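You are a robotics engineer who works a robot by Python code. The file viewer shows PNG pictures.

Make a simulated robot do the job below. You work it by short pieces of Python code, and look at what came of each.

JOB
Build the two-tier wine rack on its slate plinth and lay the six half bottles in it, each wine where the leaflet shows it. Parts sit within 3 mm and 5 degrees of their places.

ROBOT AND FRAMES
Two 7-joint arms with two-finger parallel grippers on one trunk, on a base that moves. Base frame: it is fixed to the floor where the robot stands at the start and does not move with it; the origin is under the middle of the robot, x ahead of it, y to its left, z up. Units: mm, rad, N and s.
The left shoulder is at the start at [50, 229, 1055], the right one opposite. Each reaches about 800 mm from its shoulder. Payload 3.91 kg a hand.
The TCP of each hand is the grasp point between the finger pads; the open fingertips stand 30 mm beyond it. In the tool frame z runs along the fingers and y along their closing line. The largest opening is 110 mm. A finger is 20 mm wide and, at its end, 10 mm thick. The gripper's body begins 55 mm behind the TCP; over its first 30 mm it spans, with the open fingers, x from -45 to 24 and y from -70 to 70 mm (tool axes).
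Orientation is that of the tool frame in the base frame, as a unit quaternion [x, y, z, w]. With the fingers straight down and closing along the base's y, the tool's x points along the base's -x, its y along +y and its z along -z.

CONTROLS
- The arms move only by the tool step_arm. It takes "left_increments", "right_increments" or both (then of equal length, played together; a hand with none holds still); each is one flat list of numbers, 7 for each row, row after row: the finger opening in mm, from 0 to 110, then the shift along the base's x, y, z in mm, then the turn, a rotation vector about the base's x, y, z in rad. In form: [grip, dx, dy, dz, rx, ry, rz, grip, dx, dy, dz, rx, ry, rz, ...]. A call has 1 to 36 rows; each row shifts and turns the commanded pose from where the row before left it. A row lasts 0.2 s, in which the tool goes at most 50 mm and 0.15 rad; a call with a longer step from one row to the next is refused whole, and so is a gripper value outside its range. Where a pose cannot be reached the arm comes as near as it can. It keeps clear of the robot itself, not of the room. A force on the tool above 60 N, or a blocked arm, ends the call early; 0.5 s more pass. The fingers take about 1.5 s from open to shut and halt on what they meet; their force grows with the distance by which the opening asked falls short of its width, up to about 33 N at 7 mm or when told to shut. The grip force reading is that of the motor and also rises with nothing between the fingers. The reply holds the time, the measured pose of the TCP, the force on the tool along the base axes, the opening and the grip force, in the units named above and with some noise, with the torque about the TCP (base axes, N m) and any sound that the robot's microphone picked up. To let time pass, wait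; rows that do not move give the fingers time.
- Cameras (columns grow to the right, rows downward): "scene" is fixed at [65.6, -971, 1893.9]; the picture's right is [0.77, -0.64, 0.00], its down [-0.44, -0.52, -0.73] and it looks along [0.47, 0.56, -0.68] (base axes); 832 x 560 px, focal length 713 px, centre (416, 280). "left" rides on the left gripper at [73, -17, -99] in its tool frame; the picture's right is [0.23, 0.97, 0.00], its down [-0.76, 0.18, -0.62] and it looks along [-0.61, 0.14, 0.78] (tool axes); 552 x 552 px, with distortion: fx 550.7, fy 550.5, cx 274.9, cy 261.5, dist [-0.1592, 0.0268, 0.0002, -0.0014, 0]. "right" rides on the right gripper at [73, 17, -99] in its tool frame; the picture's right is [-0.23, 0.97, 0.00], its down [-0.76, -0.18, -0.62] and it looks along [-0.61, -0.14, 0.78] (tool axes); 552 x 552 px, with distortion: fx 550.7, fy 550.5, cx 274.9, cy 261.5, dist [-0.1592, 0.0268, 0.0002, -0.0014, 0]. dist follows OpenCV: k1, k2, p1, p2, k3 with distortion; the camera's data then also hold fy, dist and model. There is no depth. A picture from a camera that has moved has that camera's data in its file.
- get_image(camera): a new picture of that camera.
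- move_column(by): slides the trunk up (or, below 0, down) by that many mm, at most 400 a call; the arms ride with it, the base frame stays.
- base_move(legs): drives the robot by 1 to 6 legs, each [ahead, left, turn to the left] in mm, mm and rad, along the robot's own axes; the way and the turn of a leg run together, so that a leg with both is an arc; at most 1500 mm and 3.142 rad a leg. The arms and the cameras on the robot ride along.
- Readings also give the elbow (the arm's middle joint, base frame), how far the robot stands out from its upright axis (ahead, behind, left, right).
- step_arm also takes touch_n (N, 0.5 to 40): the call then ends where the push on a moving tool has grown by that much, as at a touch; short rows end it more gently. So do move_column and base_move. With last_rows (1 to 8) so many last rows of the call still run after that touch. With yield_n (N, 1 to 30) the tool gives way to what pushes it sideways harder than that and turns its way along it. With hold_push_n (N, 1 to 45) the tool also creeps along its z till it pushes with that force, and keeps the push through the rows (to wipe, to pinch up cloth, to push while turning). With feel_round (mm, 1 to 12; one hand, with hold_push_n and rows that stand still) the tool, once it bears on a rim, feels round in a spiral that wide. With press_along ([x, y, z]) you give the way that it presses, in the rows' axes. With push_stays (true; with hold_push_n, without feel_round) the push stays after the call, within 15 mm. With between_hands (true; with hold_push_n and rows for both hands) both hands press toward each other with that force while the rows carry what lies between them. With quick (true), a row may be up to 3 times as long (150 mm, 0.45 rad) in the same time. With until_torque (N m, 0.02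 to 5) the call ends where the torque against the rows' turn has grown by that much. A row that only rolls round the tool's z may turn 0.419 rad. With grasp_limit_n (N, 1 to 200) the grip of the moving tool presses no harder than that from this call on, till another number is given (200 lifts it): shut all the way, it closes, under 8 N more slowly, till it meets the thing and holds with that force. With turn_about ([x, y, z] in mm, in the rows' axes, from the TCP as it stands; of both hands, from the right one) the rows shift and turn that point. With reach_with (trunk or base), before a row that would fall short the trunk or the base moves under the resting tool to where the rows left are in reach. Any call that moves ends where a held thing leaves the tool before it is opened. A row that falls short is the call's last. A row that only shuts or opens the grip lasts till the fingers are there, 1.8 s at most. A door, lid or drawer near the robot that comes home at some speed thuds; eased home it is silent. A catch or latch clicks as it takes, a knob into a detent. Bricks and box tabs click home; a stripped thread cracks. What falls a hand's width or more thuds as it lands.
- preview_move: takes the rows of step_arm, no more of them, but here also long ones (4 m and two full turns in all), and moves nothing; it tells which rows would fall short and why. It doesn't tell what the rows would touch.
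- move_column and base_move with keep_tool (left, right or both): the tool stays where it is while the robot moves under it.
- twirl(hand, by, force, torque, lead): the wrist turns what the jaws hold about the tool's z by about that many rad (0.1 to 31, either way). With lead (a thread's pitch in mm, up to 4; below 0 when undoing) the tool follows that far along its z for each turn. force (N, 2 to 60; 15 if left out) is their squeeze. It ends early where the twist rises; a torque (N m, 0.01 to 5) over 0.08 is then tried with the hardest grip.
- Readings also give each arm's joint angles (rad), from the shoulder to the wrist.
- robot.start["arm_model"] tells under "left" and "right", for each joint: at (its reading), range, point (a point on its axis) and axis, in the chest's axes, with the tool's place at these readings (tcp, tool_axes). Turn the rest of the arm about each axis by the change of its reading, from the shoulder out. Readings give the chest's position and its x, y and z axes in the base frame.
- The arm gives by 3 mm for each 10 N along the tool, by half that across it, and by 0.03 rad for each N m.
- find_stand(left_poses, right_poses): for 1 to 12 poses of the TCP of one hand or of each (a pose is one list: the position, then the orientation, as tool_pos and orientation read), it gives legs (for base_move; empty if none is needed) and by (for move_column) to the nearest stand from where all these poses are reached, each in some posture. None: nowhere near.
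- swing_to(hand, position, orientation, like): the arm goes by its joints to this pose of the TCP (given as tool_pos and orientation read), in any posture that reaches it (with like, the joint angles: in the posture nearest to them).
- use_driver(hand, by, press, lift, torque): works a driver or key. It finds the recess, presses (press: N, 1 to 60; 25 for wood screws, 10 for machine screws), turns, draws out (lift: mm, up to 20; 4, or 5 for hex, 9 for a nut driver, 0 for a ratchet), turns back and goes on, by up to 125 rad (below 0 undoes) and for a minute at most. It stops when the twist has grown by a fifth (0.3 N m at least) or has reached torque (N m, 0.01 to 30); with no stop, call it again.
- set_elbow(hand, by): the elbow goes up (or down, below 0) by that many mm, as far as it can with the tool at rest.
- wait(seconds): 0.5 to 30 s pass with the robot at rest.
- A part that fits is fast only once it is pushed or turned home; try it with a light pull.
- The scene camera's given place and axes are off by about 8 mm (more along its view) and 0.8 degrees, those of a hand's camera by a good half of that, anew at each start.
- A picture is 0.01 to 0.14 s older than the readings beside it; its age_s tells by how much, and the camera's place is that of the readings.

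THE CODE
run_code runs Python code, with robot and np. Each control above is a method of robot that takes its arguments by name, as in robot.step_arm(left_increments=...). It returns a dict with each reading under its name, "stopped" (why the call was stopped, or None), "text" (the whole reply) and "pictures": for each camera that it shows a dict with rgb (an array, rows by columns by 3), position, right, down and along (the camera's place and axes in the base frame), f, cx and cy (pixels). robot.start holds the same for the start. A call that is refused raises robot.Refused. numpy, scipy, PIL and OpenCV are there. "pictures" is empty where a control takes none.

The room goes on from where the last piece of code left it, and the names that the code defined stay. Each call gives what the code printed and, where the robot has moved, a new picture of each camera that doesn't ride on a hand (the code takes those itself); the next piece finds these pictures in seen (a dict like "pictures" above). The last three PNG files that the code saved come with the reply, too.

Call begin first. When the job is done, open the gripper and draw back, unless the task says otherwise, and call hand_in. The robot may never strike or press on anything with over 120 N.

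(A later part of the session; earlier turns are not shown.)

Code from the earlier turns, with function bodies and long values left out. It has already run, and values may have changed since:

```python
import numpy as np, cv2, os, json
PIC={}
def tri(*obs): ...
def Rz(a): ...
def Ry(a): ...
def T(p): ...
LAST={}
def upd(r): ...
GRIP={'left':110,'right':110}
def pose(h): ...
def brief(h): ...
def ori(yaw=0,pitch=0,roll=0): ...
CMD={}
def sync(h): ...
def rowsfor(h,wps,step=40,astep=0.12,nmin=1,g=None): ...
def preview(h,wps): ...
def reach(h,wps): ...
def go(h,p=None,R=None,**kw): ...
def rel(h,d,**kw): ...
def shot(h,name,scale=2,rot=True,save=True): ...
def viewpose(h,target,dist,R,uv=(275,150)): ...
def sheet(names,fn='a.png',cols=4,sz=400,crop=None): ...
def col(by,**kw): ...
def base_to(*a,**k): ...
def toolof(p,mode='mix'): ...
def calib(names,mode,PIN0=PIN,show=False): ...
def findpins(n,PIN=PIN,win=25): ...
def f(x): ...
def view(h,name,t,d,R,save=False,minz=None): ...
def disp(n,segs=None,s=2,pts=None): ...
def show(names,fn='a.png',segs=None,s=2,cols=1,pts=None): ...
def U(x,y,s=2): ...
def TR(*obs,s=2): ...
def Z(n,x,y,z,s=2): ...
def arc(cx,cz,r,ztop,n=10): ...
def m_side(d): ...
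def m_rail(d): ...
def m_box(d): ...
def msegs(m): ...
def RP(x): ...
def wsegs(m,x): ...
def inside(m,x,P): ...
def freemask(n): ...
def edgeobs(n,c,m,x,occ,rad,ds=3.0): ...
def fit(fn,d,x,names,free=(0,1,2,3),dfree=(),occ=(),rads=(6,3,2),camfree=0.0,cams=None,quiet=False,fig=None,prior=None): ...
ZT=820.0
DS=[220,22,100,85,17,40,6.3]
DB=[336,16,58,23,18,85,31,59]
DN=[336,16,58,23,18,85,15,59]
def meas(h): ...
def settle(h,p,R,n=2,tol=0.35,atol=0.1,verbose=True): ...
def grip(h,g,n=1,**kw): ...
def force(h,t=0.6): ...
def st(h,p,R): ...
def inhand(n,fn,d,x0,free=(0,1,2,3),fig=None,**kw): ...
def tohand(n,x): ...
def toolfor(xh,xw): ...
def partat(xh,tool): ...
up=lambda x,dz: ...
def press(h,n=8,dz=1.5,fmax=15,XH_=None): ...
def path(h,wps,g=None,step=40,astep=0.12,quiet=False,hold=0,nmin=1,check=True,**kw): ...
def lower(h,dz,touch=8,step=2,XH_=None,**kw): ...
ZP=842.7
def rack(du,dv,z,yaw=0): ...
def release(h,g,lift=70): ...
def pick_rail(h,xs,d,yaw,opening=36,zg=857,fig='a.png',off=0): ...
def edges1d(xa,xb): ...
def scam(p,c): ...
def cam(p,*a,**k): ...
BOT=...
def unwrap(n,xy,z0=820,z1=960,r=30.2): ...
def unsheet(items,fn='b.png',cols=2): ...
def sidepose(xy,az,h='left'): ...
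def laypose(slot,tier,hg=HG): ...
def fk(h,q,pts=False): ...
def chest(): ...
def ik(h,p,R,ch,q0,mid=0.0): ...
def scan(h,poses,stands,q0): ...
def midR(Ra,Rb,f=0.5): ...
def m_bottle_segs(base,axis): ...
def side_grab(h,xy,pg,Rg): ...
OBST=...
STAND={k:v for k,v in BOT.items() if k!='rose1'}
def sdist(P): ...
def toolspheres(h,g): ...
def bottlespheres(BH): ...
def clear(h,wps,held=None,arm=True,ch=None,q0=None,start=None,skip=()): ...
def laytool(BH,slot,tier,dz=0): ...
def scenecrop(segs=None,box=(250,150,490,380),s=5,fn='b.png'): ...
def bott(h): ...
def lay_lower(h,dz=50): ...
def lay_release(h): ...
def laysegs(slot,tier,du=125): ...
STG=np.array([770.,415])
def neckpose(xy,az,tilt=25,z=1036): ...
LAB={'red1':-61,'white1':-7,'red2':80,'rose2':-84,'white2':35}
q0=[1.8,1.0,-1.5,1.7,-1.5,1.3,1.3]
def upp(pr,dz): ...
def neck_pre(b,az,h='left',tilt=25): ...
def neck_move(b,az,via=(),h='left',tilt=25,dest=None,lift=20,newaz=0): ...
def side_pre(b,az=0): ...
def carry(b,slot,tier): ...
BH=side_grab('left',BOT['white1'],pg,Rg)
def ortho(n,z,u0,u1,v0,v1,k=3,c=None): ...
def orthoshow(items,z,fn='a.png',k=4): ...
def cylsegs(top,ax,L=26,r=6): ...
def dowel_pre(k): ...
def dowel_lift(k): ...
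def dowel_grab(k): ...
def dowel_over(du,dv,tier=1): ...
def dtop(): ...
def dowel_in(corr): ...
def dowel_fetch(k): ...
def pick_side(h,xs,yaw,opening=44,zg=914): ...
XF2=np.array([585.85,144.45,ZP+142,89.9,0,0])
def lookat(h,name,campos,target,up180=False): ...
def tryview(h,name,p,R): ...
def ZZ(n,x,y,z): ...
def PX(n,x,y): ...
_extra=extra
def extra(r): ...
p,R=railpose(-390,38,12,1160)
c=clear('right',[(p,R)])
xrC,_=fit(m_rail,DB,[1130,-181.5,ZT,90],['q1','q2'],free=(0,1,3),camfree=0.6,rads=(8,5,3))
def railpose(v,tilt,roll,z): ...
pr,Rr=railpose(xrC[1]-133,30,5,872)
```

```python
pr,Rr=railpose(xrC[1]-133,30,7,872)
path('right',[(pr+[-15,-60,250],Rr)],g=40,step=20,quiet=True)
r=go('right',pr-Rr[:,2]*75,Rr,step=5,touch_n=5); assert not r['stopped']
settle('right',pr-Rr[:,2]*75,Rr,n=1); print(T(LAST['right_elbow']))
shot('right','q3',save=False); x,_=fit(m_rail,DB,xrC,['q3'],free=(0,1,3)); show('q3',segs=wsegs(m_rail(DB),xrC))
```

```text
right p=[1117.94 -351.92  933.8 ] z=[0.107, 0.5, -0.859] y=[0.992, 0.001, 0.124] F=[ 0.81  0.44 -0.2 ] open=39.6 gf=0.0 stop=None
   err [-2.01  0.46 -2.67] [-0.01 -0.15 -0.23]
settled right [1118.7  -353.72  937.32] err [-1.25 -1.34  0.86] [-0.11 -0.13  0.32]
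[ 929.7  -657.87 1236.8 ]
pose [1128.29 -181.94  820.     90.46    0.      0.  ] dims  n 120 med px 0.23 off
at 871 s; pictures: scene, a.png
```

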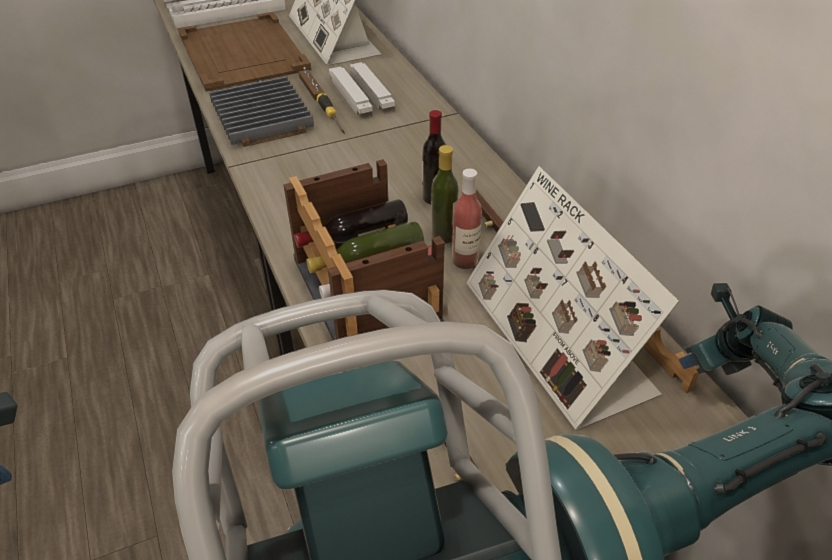

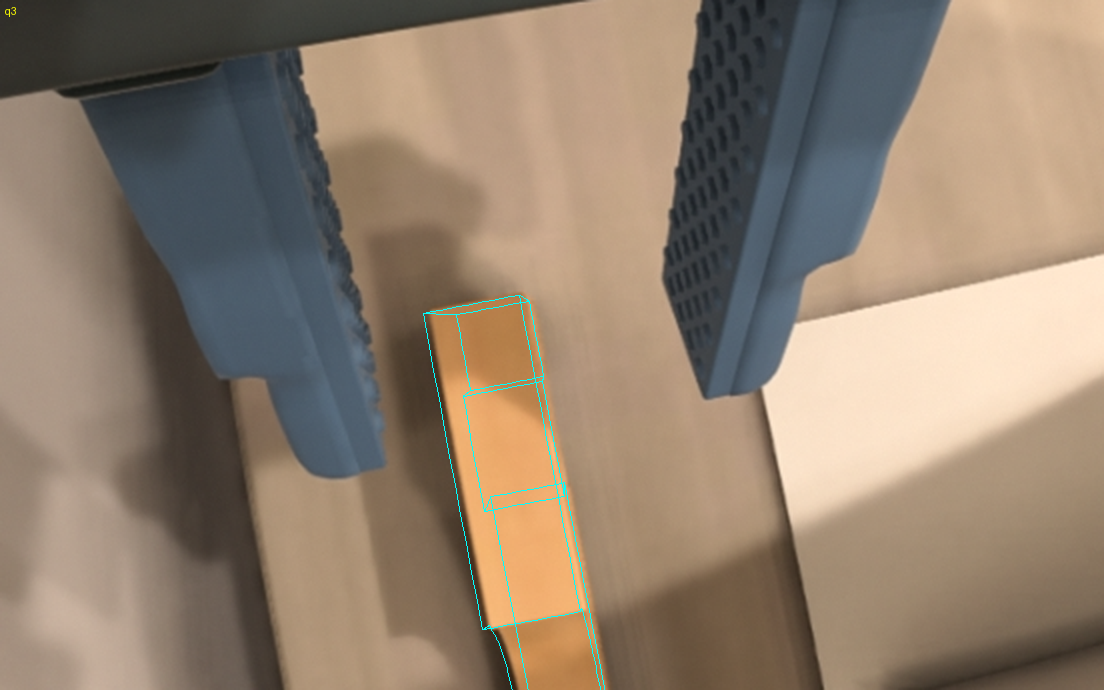

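```python
r=go('right',CMD['right'][0]+Rr[:,2]*75+[-3,0,0],Rr,step=5,touch_n=5); assert not r['stopped']
grip('right',0); shot('right','q4',save=False); print(force('right'))
r=rel('right',[0,0,15],step=3,touch_n=10); print(force('right',1.5)); shot('right','q5',save=False)
upd(robot.wait(seconds=3)); shot('right','q6',save=False)
show(['q4','q5','q6'],s=1.2,cols=2); scenecrop(box=(600,280,800,440),s=4)
```

```text
right p=[1123.41 -316.31  870.2 ] z=[0.104, 0.499, -0.86] y=[0.993, 0.003, 0.122] F=[0.62 1.11 0.7 ] open=39.6 gf=0.0 stop=None
   err [-3.2  -1.78 -2.84] [-0.06 -0.01 -0.1 ]
right p=[1124.08 -316.12  871.6 ] z=[0.104, 0.499, -0.86] y=[0.993, 0.003, 0.122] F=[-0.08  0.29  0.7 ] open=15.8 gf=33.0 stop=None
(array([-0.27,  0.27,  1.32]), array([0.01, 0.02, 0.01]))
right p=[1124.82 -316.53  885.6 ] z=[0.105, 0.494, -0.863] y=[0.992, 0.002, 0.122] F=[-0.66  0.13 -1.1 ] open=15.8 gf=33.1 stop=None
   err [-1.79 -2.01 -2.44] [-0.38 -0.04 -0.2 ]
(array([-0.05,  0.11, -1.48]), array([-0.2 ,  0.01,  0.02]))
at 882 s; pictures: scene, a.png, b.png
```

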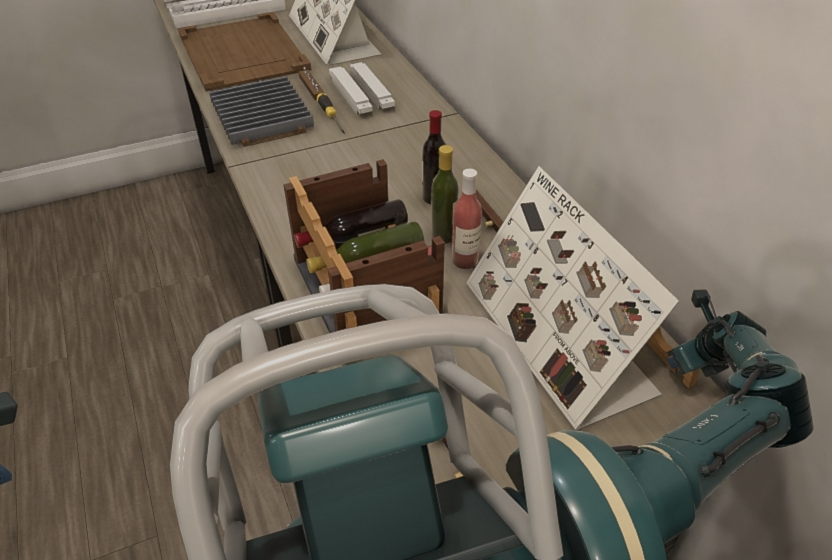

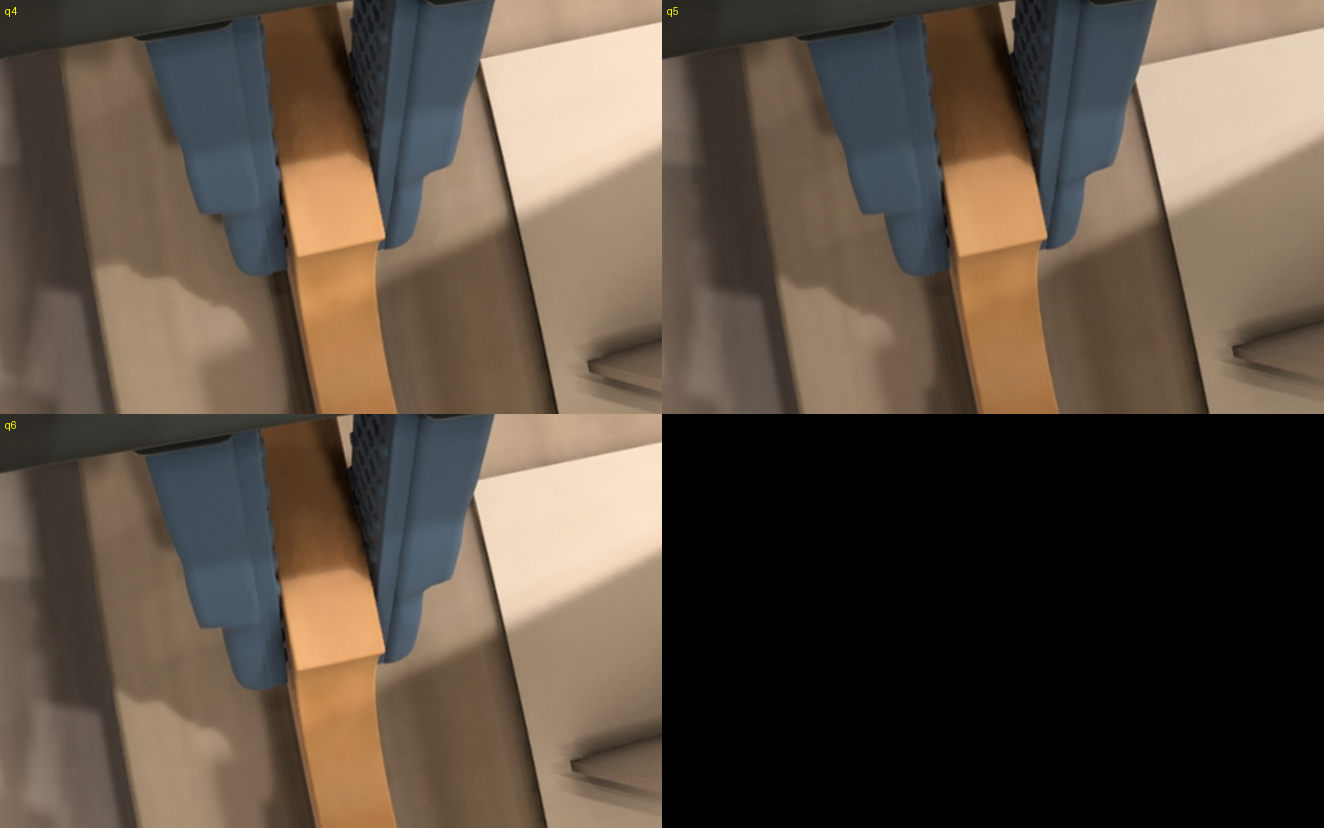

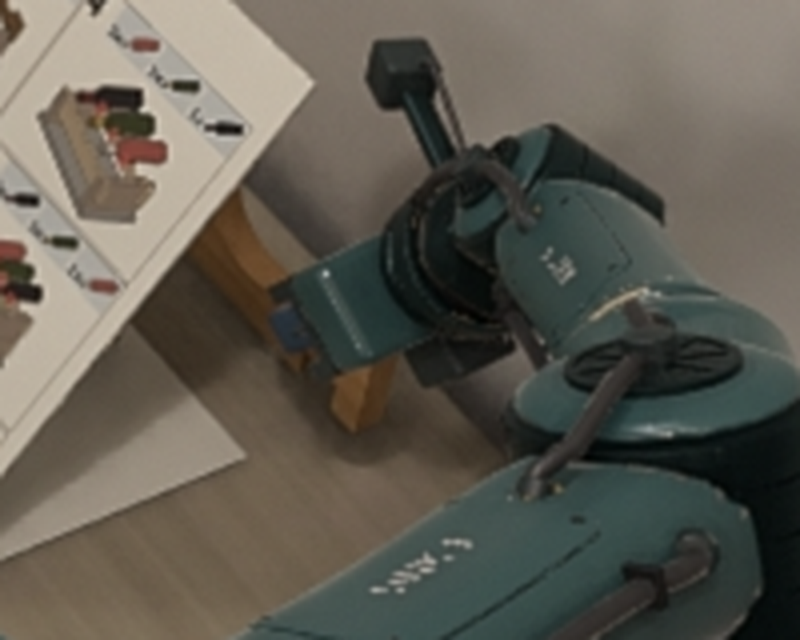

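```python
t,Rt=toolof(PIC['q4'])
# rail in hand: along world v, rolled with the hand
Rrail=Rz(np.radians(xrC[3]-90))@Ry(np.radians(-7))@Rz(np.pi/2); prail=np.array([t[0]+(t[2]-821)*np.tan(np.radians(7)),xrC[1],821.])
XH=tohand('q4',(prail,Rrail)); print(XH)
held=np.array([[*(Rt.T@(prail+Rrail@[x_,0,z_]-t)),10] for x_ in np.linspace(-160,160,17) for z_ in (10,30,50)])
XD=np.array([785,-222,ZT,90,0,0.]); p1,R1=toolfor(XH,up(XD,12)); print(p1,R1)
wps=[((1120,-370,960),Rr),((1112,-370,1190),Rr),((950,-365,1195),R1),((p1[0],p1[1],1180),R1),(p1,R1)]
c=clear('right',wps,held,skip=('table',)); assert c>10
path('right',wps[:4],step=15,astep=0.05); print(T(LAST['right_elbow']),force('right'))
shot('right','q7',save=False); show('q7',s=1.2)
```

```text
[ -90.76    0.31 -111.88 -179.86   29.88    0.1 ]
[ 784.37 -356.43  883.78] [[ 0.    1.    0.  ]
 [ 0.87 -0.    0.5 ]
 [ 0.5   0.   -0.87]]
clearance [(('hand', 'wall'), 19), (('held', 'rack'), 28), (('held', 'prop'), 45), (('hand', 'leaflet'), 47), (('arm', 'wall'), 52)] joint margin 0.14
right p=[ 780.82 -359.52 1179.9 ] z=[0.008, 0.497, -0.868] y=[1.0, -0.005, 0.007] F=[-1.   -0.49 -1.  ] open=15.8 gf=33.3 stop=None
   err [-3.55 -3.09 -0.1 ] [-0.11 -0.35 -0.18]
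[ 925.06 -706.75 1281.2 ] (array([ 0.2 ,  0.32, -1.47]), array([-0.18,  0.  , -0.01]))
at 892 s; pictures: scene, a.png
```

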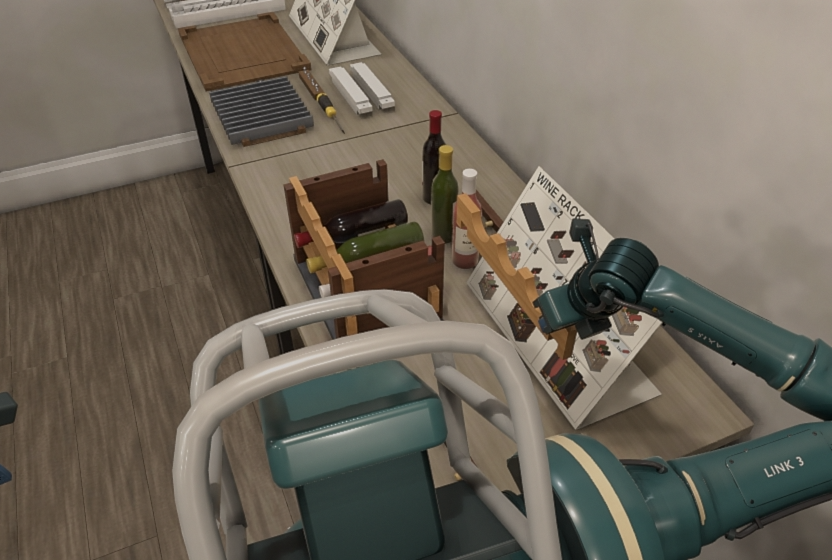

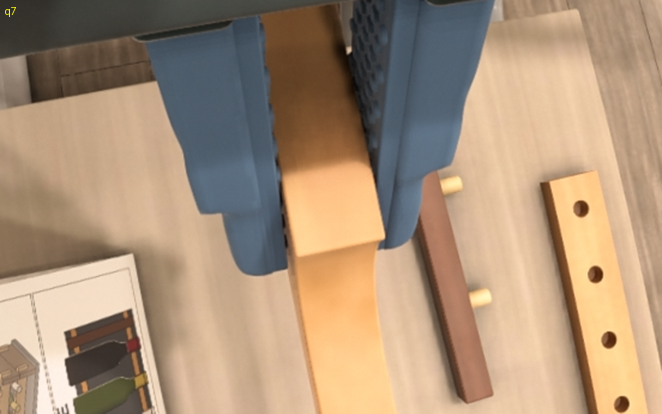

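```python
for z in (1080,980,p1[2]):
    go('right',(p1[0],p1[1],z),R1,step=15,quiet=True); e=T(LAST['right_elbow']); print(e); assert e[1]>-800
settle('right',p1,R1,n=2)
r=lower('right',18,touch=3,step=1.5); press('right',n=4,dz=1,fmax=1.0)
```

```text
[ 922.2  -713.57 1290.4 ]
[ 928.73 -683.59 1267.  ]
[ 928.72 -649.94 1223.3 ]
settled right [ 783.69 -356.53  883.79] err [-0.68 -0.1   0.01] [-0.36 -0.05  0.31]
stop: stopped in row 11 (right hand): the force on the tool changed by as mu F [-0.58 -0.16  0.4 ] M [0.13 0.04 0.02] part [ 784.31 -222.43  819.89   90.23    0.06   -0.03]
cmd z 870.8 F [ 1.09 -0.95  2.5 ] M [ 0.27 -0.07 -0.14] part [ 784.14 -222.02  820.34   90.15    0.09   -0.12]
at 903 s; pictures: scene
```

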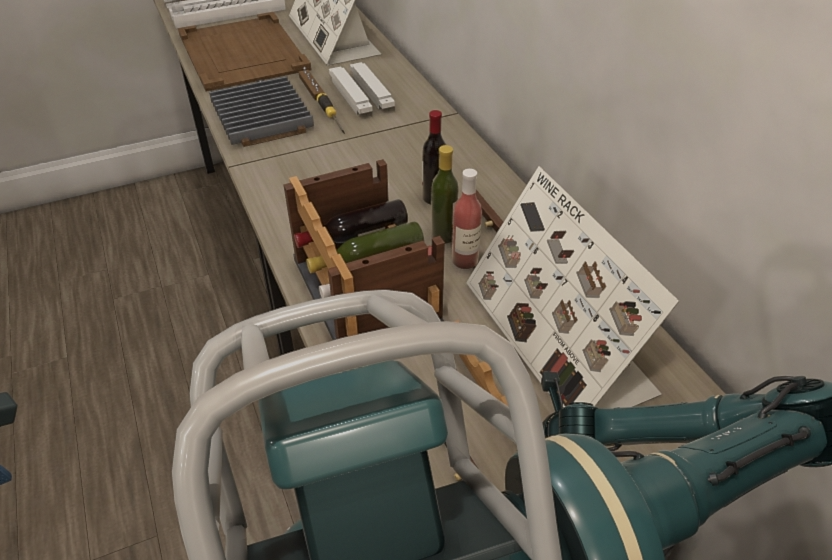

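```python
release('right',44,lift=70)
wps=[((740,-380,1100),R1),((700,-395,1210),ori(-80,-20))]
c=clear('right',wps,skip=('table',)); assert c>25
path('right',wps,step=25,quiet=True); print(T(LAST['right_elbow']))
base_to(160,-690,np.radians(88))
base_to(160,-300,np.radians(88))
base_to(160,-300,0)
base_to(290,100,0)
brief('left');brief('right')
```

```text
right p=[ 783.97 -357.08  870.5 ] z=[-0.0, 0.499, -0.867] y=[1.0, 0.001, 0.0] F=[ 0.45 -0.5  -1.  ] open=43.9 gf=0.1 stop=None
lifted None
clearance [(('hand', 'cap1'), 112), (('hand', 'prop'), 126), (('hand', 'leaflet'), 128), (('arm', 'cab'), 131), (('hand', 'dowels'), 179)] joint margin -1
UNREACH right hand would fall short: row 3 (row 3: joint 4 at its end (1 is at the shoulder); short by 10.0 mm and 0.0 rad; another posture of the arm reaches the last pose; with reach_with the robot looks for a place from which the rows are in reach)
Traceback (most recent call last):
  File "code105", line 5, in <module>
    path('right',wps,step=25,quiet=True); print(T(LAST['right_elbow']))
    ~~~~^^^^^^^^^^^^^^^^^^^^^^^^^^^^^^^^
  File "code35", line 3, in path
    if check and not reach(h,wps): raise RuntimeError('unreachable')
                                   ^^^^^^^^^^^^^^^^^^^^^^^^^^^^^^^^^
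RuntimeError: unreachable
at 909 s; pictures: scene
```

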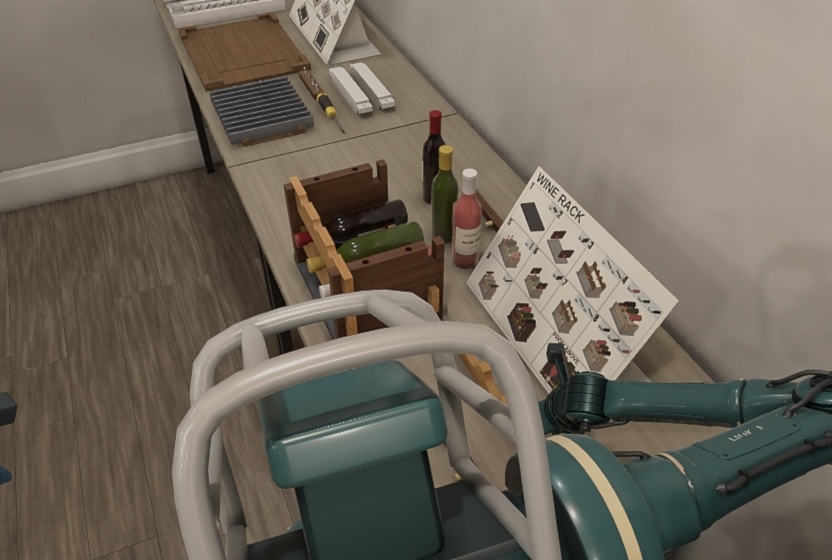

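```python
wps=[((784,-345,1100),ori(-90,-20)),((720,-350,1210),ori(-80,-15))]
c=clear('right',wps,skip=('table',)); assert c>25
path('right',wps,step=25,quiet=True); print(T(LAST['right_elbow']))
for tgt in [(160,-690,88),(160,-300,88),(160,-300,0),(290,100,0)]:
    r=base_to(tgt[0],tgt[1],np.radians(tgt[2])); assert not r['stopped']
brief('left');brief('right')
```

```text
clearance [(('hand', 'cap1'), 115), (('hand', 'prop'), 118), (('hand', 'leaflet'), 121), (('arm', 'cab'), 159), (('hand', 'dowels'), 185)] joint margin 0.22
[ 916.73 -567.71 1229.6 ]
base [ 158.67 -685.33    1.54] None [434.0, 295.0, 599.0, 592.0]
base [ 161.98 -300.58    1.54] None [434.0, 295.0, 599.0, 592.0]
base [ 155.04 -302.12   -0.  ] None [433.0, 295.0, 599.0, 592.0]
base [287.73  98.33  -0.  ] None [434.0, 295.0, 599.0, 592.0]
left p=[ 601.34  429.76 1210.7 ] z=[-0.0, -0.175, -0.985] y=[-1.0, 0.004, -0.0] F=[-0.2   0.36 -0.1 ] open=110.0 gf=0.1 stop=None
right p=[ 656.3  -218.46 1209.3 ] z=[0.252, 0.055, -0.966] y=[0.204, -0.979, -0.003] F=[0.29 0.08 0.8 ] open=43.9 gf=0.1 stop=None
at 926 s; pictures: scene
```

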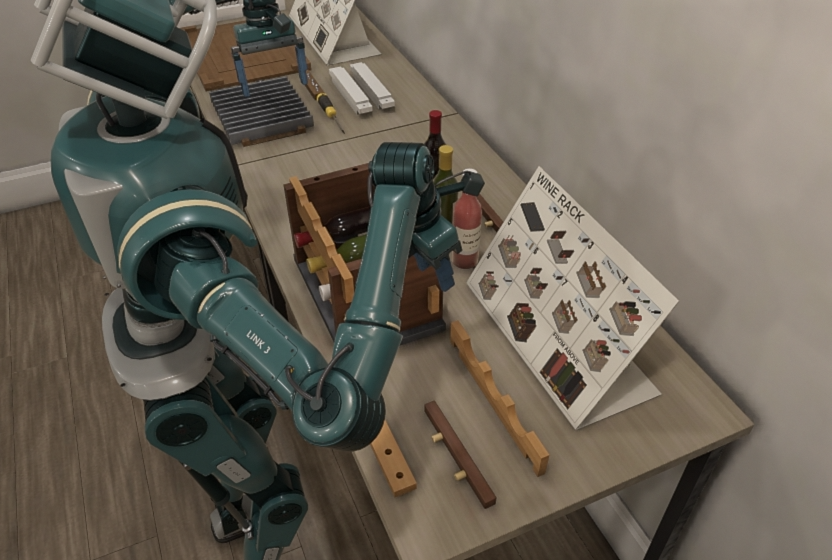

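```python
GRIP['right']=110
go('left',(600,560,1200),ori(90,-10),quiet=True)
view('right','r1',(690,144,1040),400,ori(-170,-20))
view('right','r2',(700,4,1040),280,ori(-80,-20))
view('right','r3',(700,284,1040),280,ori(-80,-22))
occ=[(m_rail(DN),XF2)]
xL2,_=fit(m_side,DS,rack(0,140,ZP+100),[n for n in ('r1','r3') if n in PIC],camfree=0.6,occ=occ)
xR2,_=fit(m_side,DS,rack(0,-140,ZP+100),[n for n in ('r1','r2') if n in PIC],camfree=0.6,occ=occ)
for x in (xL2,xR2): print('back slot',RP(x)[0]+RP(x)[1]@[85,0,0])
view('right','r4',(785,-222,860),400,ori(-10,-10))
xrC,_=fit(m_rail,DB,[784.2,-222.2,ZT,90.2],['r4'],free=(0,1,3))
R=ori(xrC[3]-180,0); go('right',(784,-222,1020),R,quiet=True)
XH=pick_rail('right',xrC,DB,xrC[3]-180); os.remove('a.png')
```

```text
r1 [ 703.31  121.54 1317.42] elbow [ 604.94 -174.31 1409.2 ]
r2 [ 712.51    2.17 1198.79] elbow [ 594.13 -315.08 1265.8 ]
r3 [ 713.47  276.72 1198.56] elbow [ 642.78  -70.6  1296.8 ]
pose [670.87 283.36 943.6    0.36   0.     0.  ] dims  n 643 med px 0.1 off [[-0.1, 0.1, 0.1], [0.1, -0.1, -0.1]]
pose [670.31   3.25 943.96   0.38   0.     0.  ] dims  n 665 med px 0.11 off [[-0.1, 0.4, 0.2], [0.1, -0.4, -0.2]]
back slot [755.87 283.9  943.6 ]
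back slot [755.31   3.8  943.96]
r4 [ 732.87 -188.   1131.6 ] elbow [ 532.29 -372.25 1261.5 ]
pose [ 784.2 -221.6  820.    90.     0.     0. ] dims  n 416 med px 0.19 off 
settled right [ 783.62 -220.67  927.11] err [-0.59  0.93  0.11] [ 0.01  0.16 -0.14]
pose [ 783.05 -221.65  820.     90.02    0.      0.  ] dims  n 156 med px 0.17 off 
settled right [ 785.36 -221.58  857.95] err [1.15 0.02 0.95] [-0.15 -0.4   0.43]
right p=[ 784.66 -222.05  858.5 ] z=[0.003, -0.002, -1.0] y=[1.0, 0.007, 0.003] F=[0.  0.  1.3] open=15.7 gf=32.8 stop=None
(array([-0.15,  0.07, -1.46]), array([-0.  , -0.02, -0.03]))
[  0.04  -1.17 -38.16 179.56  -0.17   0.3 ]
pose [  0.76  -0.42 -38.16 179.9   -0.17   0.3 ] dims  n 61 med px 0.34 off
at 949 s; pictures: scene
```

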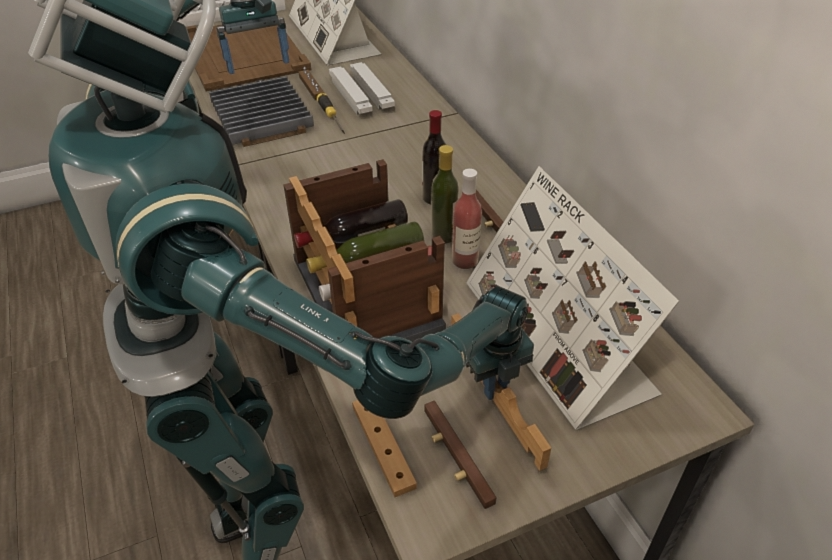

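```python
XH=np.array([0.5,-0.2,-38.0,179.95,-0.15,0])
XB2=np.array([755.75,144.1,ZP+142,89.9,0,0])
p1,R1=toolfor(XH,up(XB2,63))
path('right',[((784,-222,1125),R),((p1[0],p1[1],1125),R1),(p1,R1)],step=25,quiet=True)
settle('right',p1,R1,n=3)
print('target',XB2)
r=lower('right',66,touch=4)
```

```text
settled right [ 755.98  145.67 1085.81] err [0.03 0.97 0.11] [ 0.14 -0.15  0.02]
target [755.75 144.1  984.7   89.9    0.     0.  ]
stop: stopped in row 33 (right hand): the force on the tool changed by as mu F [-0.87 -0.24 -0.5 ] M [-0.09 -0.01  0.02] part [756.33 144.56 984.31  89.89   0.11  -0.03]
at 964 s; pictures: scene
```

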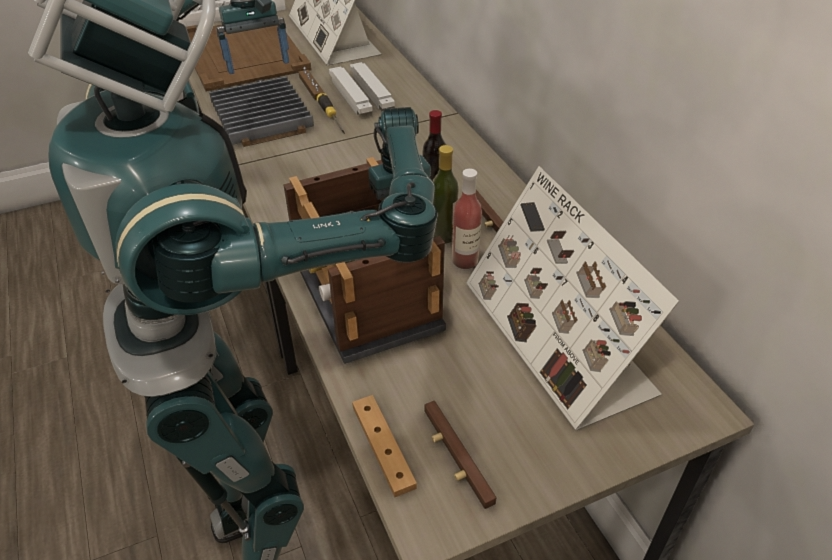

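```python
press('right',n=5,dz=1.5,fmax=8)
release('right',40); GRIP['right']=110
go('right',(700,100,1180),ori(-90,0),quiet=True)
go('right',(580,-450,1220),ori(-90,0),quiet=True)
print(STAND,LAB)
poses=[upp(neckpose(BOT['red2'],35),65),neckpose(STG,-50),upp(neckpose(BOT['white2'],-20),65),upp(neckpose(BOT['rose2'],-40),65),neckpose(BOT['rose2'],-40),neckpose(STG,44)]
scan('left',poses,[(u,v,z) for u in (280,320) for v in (35,100) for z in (1180,)],q0)
```

```text
cmd z 1020.8 F [1.23 1.75 2.1 ] M [-0.05  0.01  0.01] part [756.2  144.32 984.32  89.9    0.04  -0.09]
cmd z 1019.3 F [0.25 0.67 4.47] M [-0.07  0.03  0.01] part [756.18 144.38 984.28  89.9    0.04  -0.06]
cmd z 1017.8 F [ 0.62 -0.48  7.99] M [-0.08  0.08  0.02] part [756.2  144.38 984.28  89.9    0.04  -0.07]
cmd z 1016.3 F [ 0.3  -0.43 10.61] M [-0.15  0.1   0.  ] part [756.21 144.38 984.28  89.9    0.04  -0.08]
right p=[ 755.17  146.   1022.2 ] z=[0.0, -0.003, -1.0] y=[1.0, 0.0, 0.0] F=[-0.04  0.51 -0.8 ] open=39.9 gf=0.1 stop=None
lifted None
{'red2': [949.1, 395.6], 'white2': [906.5, 253.2], 'rose2': [912.9, 153.7]} {'red1': 0, 'white1': 0, 'red2': 85, 'rose2': -84, 'white2': 8}
(280, 35, 1180) 0.59(j6) el[590, 420, 1240] 0.70(j6) el[430, 560, 1180] 0.70(j6) el[580, 440, 1230] 0.72(j6) el[610, 390, 1230] 0.81(j6) el[610, 390, 1200] 0.47(j6) el[470, 540, 1210]
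(280, 100, 1180) 0.56(j6) el[600, 460, 1250] 0.74(j4) el[450, 620, 1180] 0.71(j6) el[600, 470, 1240] 0.71(j2) el[630, 400, 1240] 0.74(j2) el[630, 410, 1200] 0.45(j6) el[510, 580, 1230]
(320, 35, 1180) 0.56(j6) el[600, 460, 1250] 0.70(j6) el[430, 570, 1180] 0.69(j6) el[600, 470, 1230] 0.73(j6) el[640, 410, 1240] 0.81(j6) el[640, 420, 1200] 0.42(j6) el[480, 550, 1200]
(320, 100, 1180) 0.54(j6) el[620, 500, 1260] 0.58(j4) el[460, 630, 1180] 0.70(j6) el[620, 500, 1240] 0.74(j6) el[660, 430, 1240] 0.82(j6) el[660, 440, 1200] 0.41(j6) el[520, 590, 1230]
at 978 s; pictures: scene
```

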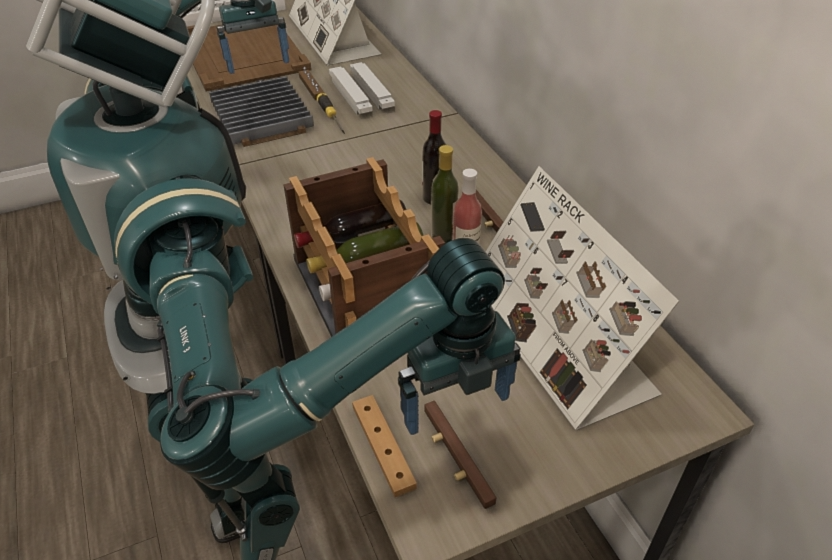

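```python
col(1180-LAST['chest position'][2]); base_to(290,50,0)
wps=[((720,470,1150),ori(160,-20)),((880,400,1140),ori(205,-25))]
clear('left',wps); path('left',wps,quiet=True)
pn,Rn=neck_pre('red2',35)
```

```text
chest [307.9, 16.2, 1182.4] [-399.0, 104.0] None
base [296.49  49.79  -0.  ] None [378.0, 295.0, 593.0, 601.0]
clearance [(('hand', 'red2'), 66), (('hand', 'white2'), 91), (('hand', 'rack'), 93), (('hand', 'rose2'), 179), (('arm', 'rack'), 215)] joint margin 0.22
settled left [ 945.84  393.05 1108.26] err [-0.5  -0.61  0.01] [ 0.38 -0.12  0.25]
at 987 s; pictures: scene, a.png
```

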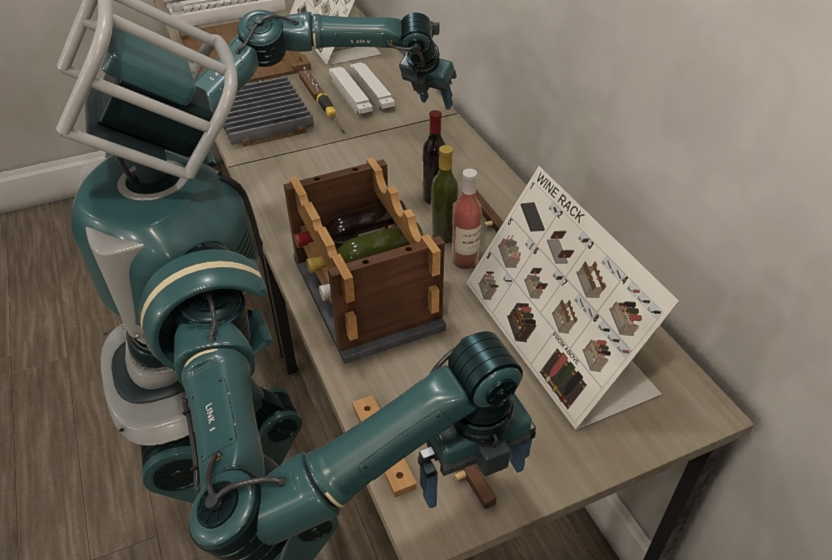

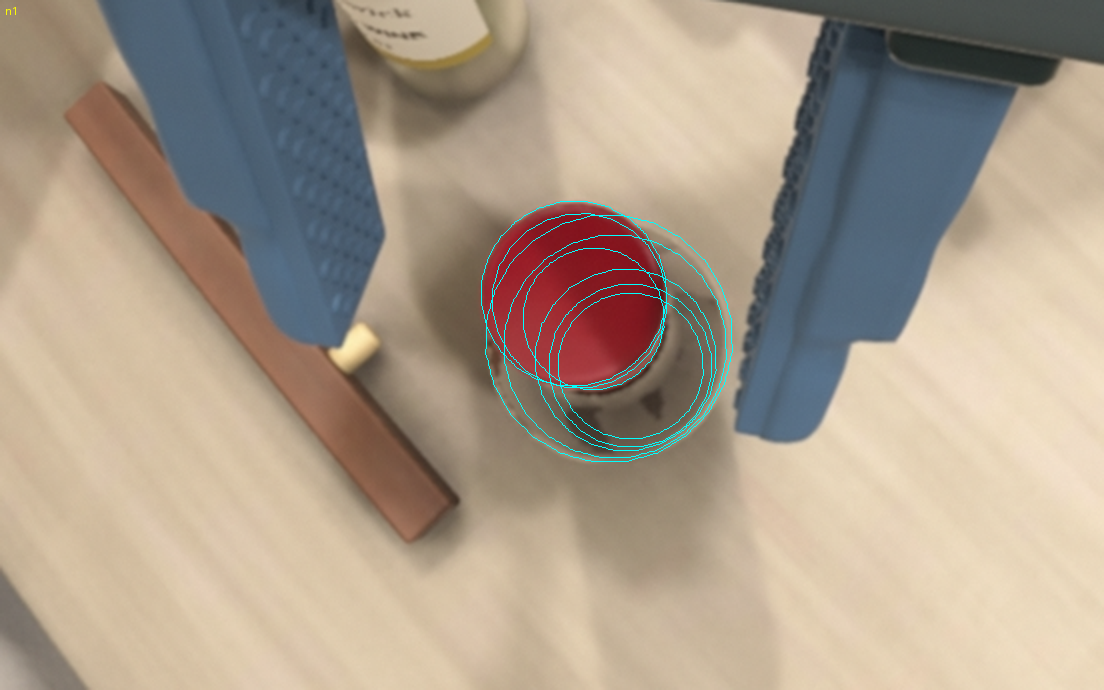

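```python
STG=np.array([770.,425])
unsheet([('n1','white2')],'c.png',cols=1)
neck_move('red2',35,via=[(860,420)])
def to_side_stand():
    go('left',(740,440,1230),ori(180,-30),quiet=True)
    base_to(215,45,0); col(1080-LAST['chest position'][2]); print(pose('left')[0],pose('right')[0])
to_side_stand()
pg,Rg=side_pre('red2')
```

```text
settled left [ 946.53  393.4  1043.66] err [ 0.2  -0.26  0.41] [-0.11  0.18  0.19]
left p=[ 945.07  392.79 1043.2 ] z=[0.341, 0.242, -0.908] y=[0.576, -0.817, -0.002] F=[-0.63  0.03  0.1 ] open=27.5 gf=32.7 stop=None
[ 0.05 -0.02 -6.34]
settled left [ 769.26  428.28 1062.48] err [ 1.43  0.69 -0.77] [ 0.03  0.18 -0.2 ]
stopped in row 17 (l [ 1.66  0.56 -0.57]
F [ 0.2  -0.34 -0.67]
left p=[ 770.5   428.48 1042.7 ] z=[0.269, -0.327, -0.906] y=[-0.769, -0.639, 0.003] F=[0.06 0.54 0.7 ] open=52.2 gf=0.1 stop=None
base [210.36  46.87  -0.  ] None [473.0, 295.0, 586.0, 601.0]
chest [216.7, -12.2, 1080.5] [-299.0, 204.0] None
[ 655.17  434.5  1129.2 ] [ 501.33 -504.15 1028.5 ]
clearance [(('hand', 'red2'), 30), (('hand', 'rack'), 43), (('arm', 'rack'), 62), (('hand', 'table'), 121), (('arm', 'red2'), 170)] joint margin 0.26
settled left [691.39 426.14 960.04] err [ 1.06  1.14 -0.96] [-0.11 -0.36  0.27]
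[1.972, 1.604, -2.061, 2.232, -2.491, 0.757, 1.049] [ 274.38  586.32 1074.6 ]
at 1018 s; pictures: scene, c.png, b.png, a.png
```

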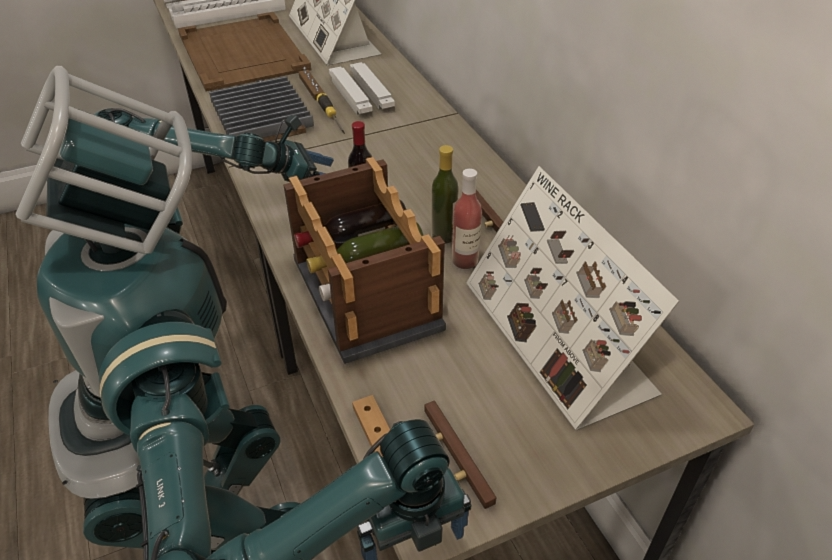

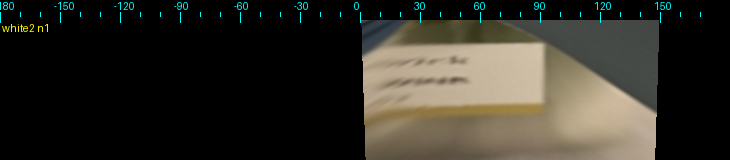

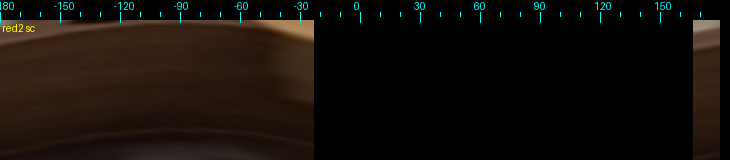

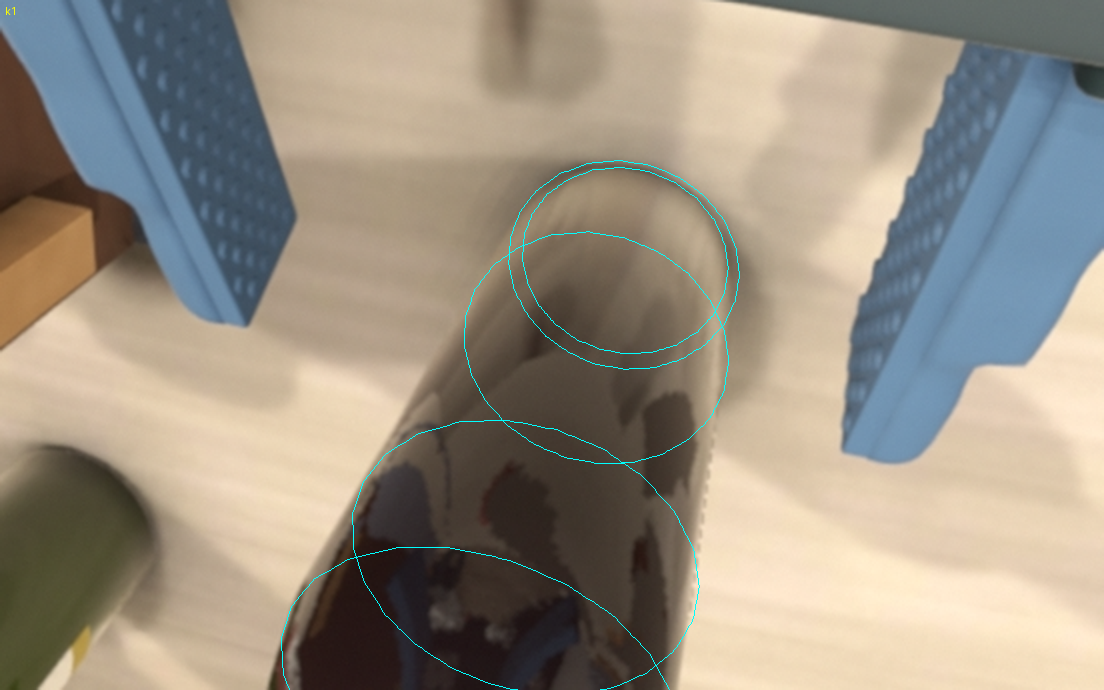

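```python
BOT['red2']=[771.3,425]; pg,Rg=sidepose(BOT['red2'],0); LAB['white2']=7
def carry2(b,slot):
    STAND.pop(b,None); rel('left',[0,0,100],step=20,quiet=True); col(1190-LAST['chest position'][2])
    pl,Rl=laytool(BH,slot,2); z=1200
    wps=[((pg[0]-10,pg[1],1200),Rg),((700,360,z+10),ori(150,-25)),((680,280,z),ori(90,0)),((685,(280+pl[1])/2,z-10),ori(35,20)),(pl+[0,0,90],Rl)]
    c=clear('left',wps,bottlespheres(BH),skip=('table',)); assert c>10
    path('left',wps,step=20,astep=0.07,quiet=True)
    go('left',pl+[0,0,45],Rl,step=15,quiet=True); settle('left',pl+[0,0,45],Rl,n=2)
    F,M=force('left',1.0); print(F,M,T(LAST['left_elbow']))
    shot('left','k5',save=False); t,Rt=toolof(PIC['k5']); segs=m_bottle_segs(t+Rt@BH[0],Rt@BH[1]); scenecrop(segs,box=(260,110,480,310),s=4)
BH=side_grab('left',BOT['red2'],pg,Rg); os.remove('a.png')
carry2('red2',-1)
```

```text
settled left [756.72 425.84 923.11] err [ 0.14  0.84 -0.39] [-0.07 -0.17 -0.29]
left p=[757.41 425.53 922.4 ] z=[0.866, -0.01, -0.499] y=[-0.01, -1.0, 0.003] F=[ 1.75 -1.79  0.6 ] open=59.7 gf=33.3 stop=None
F [ 0.14 -0.1  -6.91] M [0.01 0.09 0.01] com ahead mm [12.32 -1.05 -0.  ]
[-82.2    0.    63.86] [ 0.87  0.   -0.5 ]
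chest [217.2, -12.5, 1190.9] [-409.0, 94.0] None
clearance [(('held', 'rack'), 53), (('hand', 'rack'), 75), (('held', 'rose2'), 122), (('held', 'white2'), 142), (('hand', 'white2'), 201)] joint margin 0.31
settled left [ 692.35   57.51 1101.68] err [-0.62 -1.81 -0.38] [ 0.29  0.15 -0.  ]
[ 0.16 -0.08 -6.75] [-0.01  0.08  0.  ] [ 538.47  349.66 1308.2 ]
at 1046 s; pictures: scene, b.png
```

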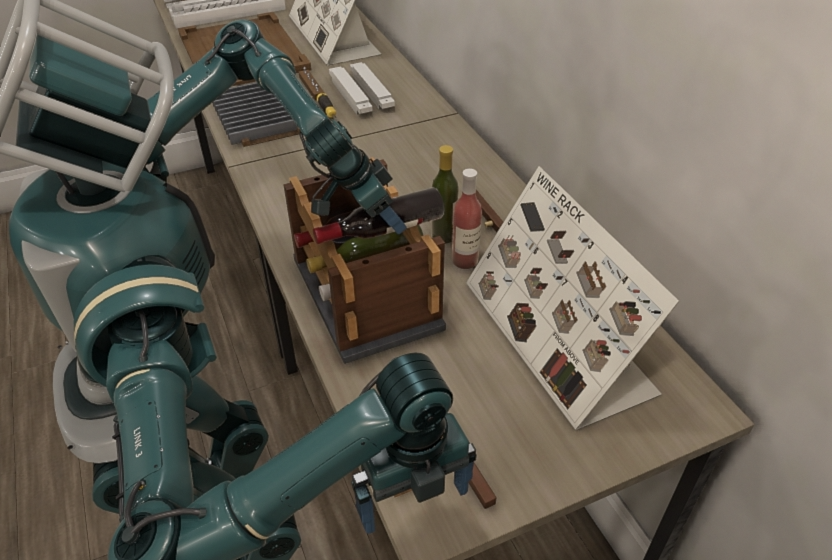

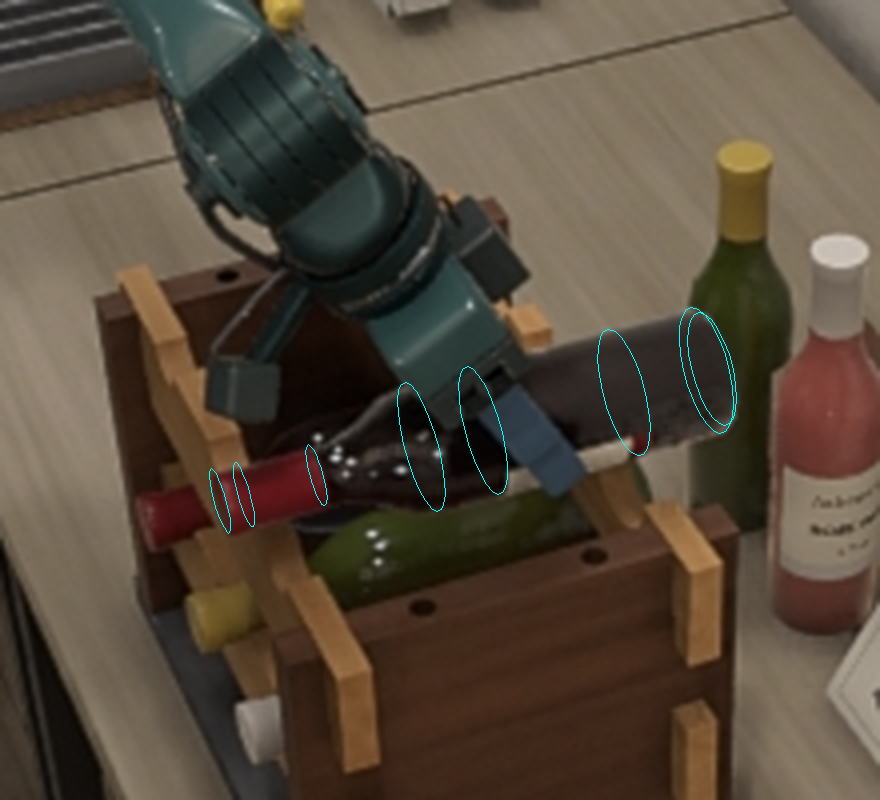

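```python
rel('left',[0,1.0,0],quiet=True,check=False); print(bott('left'))
lay_lower('left')
```

```text
(array([ 124.7 ,  -85.68, 1087.3 ]), [-1.0, 0.002, 0.002])
stopped in row 24 (left hand): (array([ 124.98,  -84.97, 1045.08]), [-1.0, 0.002, 0.004]) [ 0.39 -1.03 -5.7 ]
F [-0.76 -0.29 -3.47] M [ 0.    0.17 -0.03] (array([ 125.01,  -85.02, 1045.05]), [-1.0, 0.002, 0.004])
F [-0.36  0.05 -1.02] M [ 0.01  0.21 -0.02] (array([ 125.04,  -85.08, 1045.08]), [-1.0, 0.001, 0.003])
F [ 2.58 -0.65  2.63] M [-0.01  0.22  0.02] (array([ 125.05,  -84.93, 1045.2 ]), [-1.0, 0.0, 0.002])
at 1054 s; pictures: scene
```

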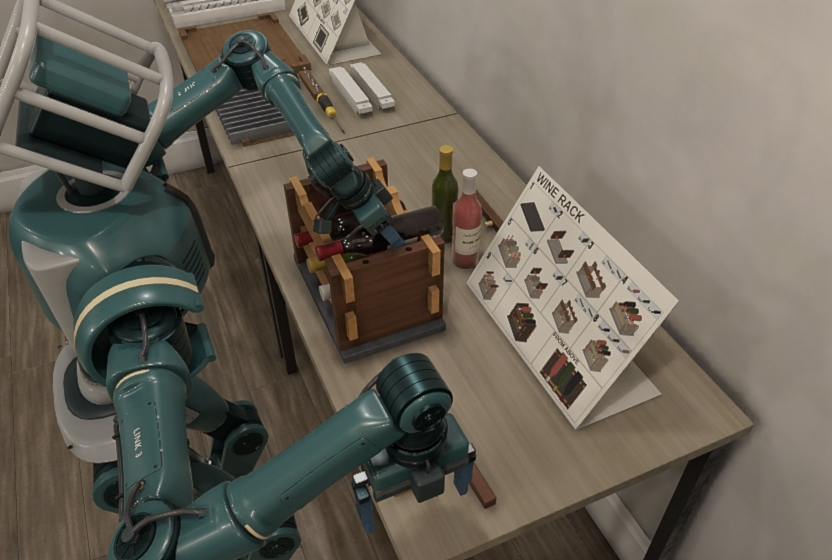

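```python
lay_release('left')
OBST['rack']=('box',(556,797,-24,312,820,1044)); OBST['top']=('box',(556,797,29,260,1040,1074))
path('left',[((660,280,1220),ori(80,0)),((700,380,1200),ori(150,-22))],quiet=True)
base_to(290,50,0)
p_,R_=neckpose(BOT['white2'],-20); st_=STAND.pop('white2'); LAST['left_opening']=52
clear('left',[((870,290,1170),R_),(p_+[0,0,65],R_),(p_,R_),upp(neckpose((885,385),-23),20),upp(neckpose(STG,-27),20)]); STAND['white2']=st_
go('left',(870,290,1170),R_,quiet=True)
pn,Rn=neck_pre('white2',-20)
```

```text
left p=[ 692.2    59.95 1060.4 ] z=[0.497, 0.003, -0.868] y=[0.003, 1.0, 0.005] F=[0.19 0.05 0.2 ] open=65.6 gf=0.1 stop=None
None
left p=[ 686.12   60.52 1085.  ] z=[0.505, 0.001, -0.863] y=[0.0, 1.0, 0.001] F=[-0.55  0.47 -1.  ] open=76.5 gf=0.0 stop=None
left p=[ 667.22   59.78 1153.9 ] z=[0.503, -0.002, -0.864] y=[0.004, 1.0, 0.0] F=[0.   0.73 0.5 ] open=76.5 gf=0.0 stop=None
base [290.14  52.78  -0.  ] None [541.0, 295.0, 566.0, 601.0]
clearance [(('hand', 'top'), 23), (('hand', 'rose2'), 43), (('hand', 'rack'), 45), (('arm', 'top'), 91), (('arm', 'rack'), 114)] joint margin 0.58
settled left [ 903.63  255.75 1107.84] err [ 0.31  1.4  -0.41] [ 0.26 -0.31 -0.03]
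at 1072 s; pictures: scene, a.png
```

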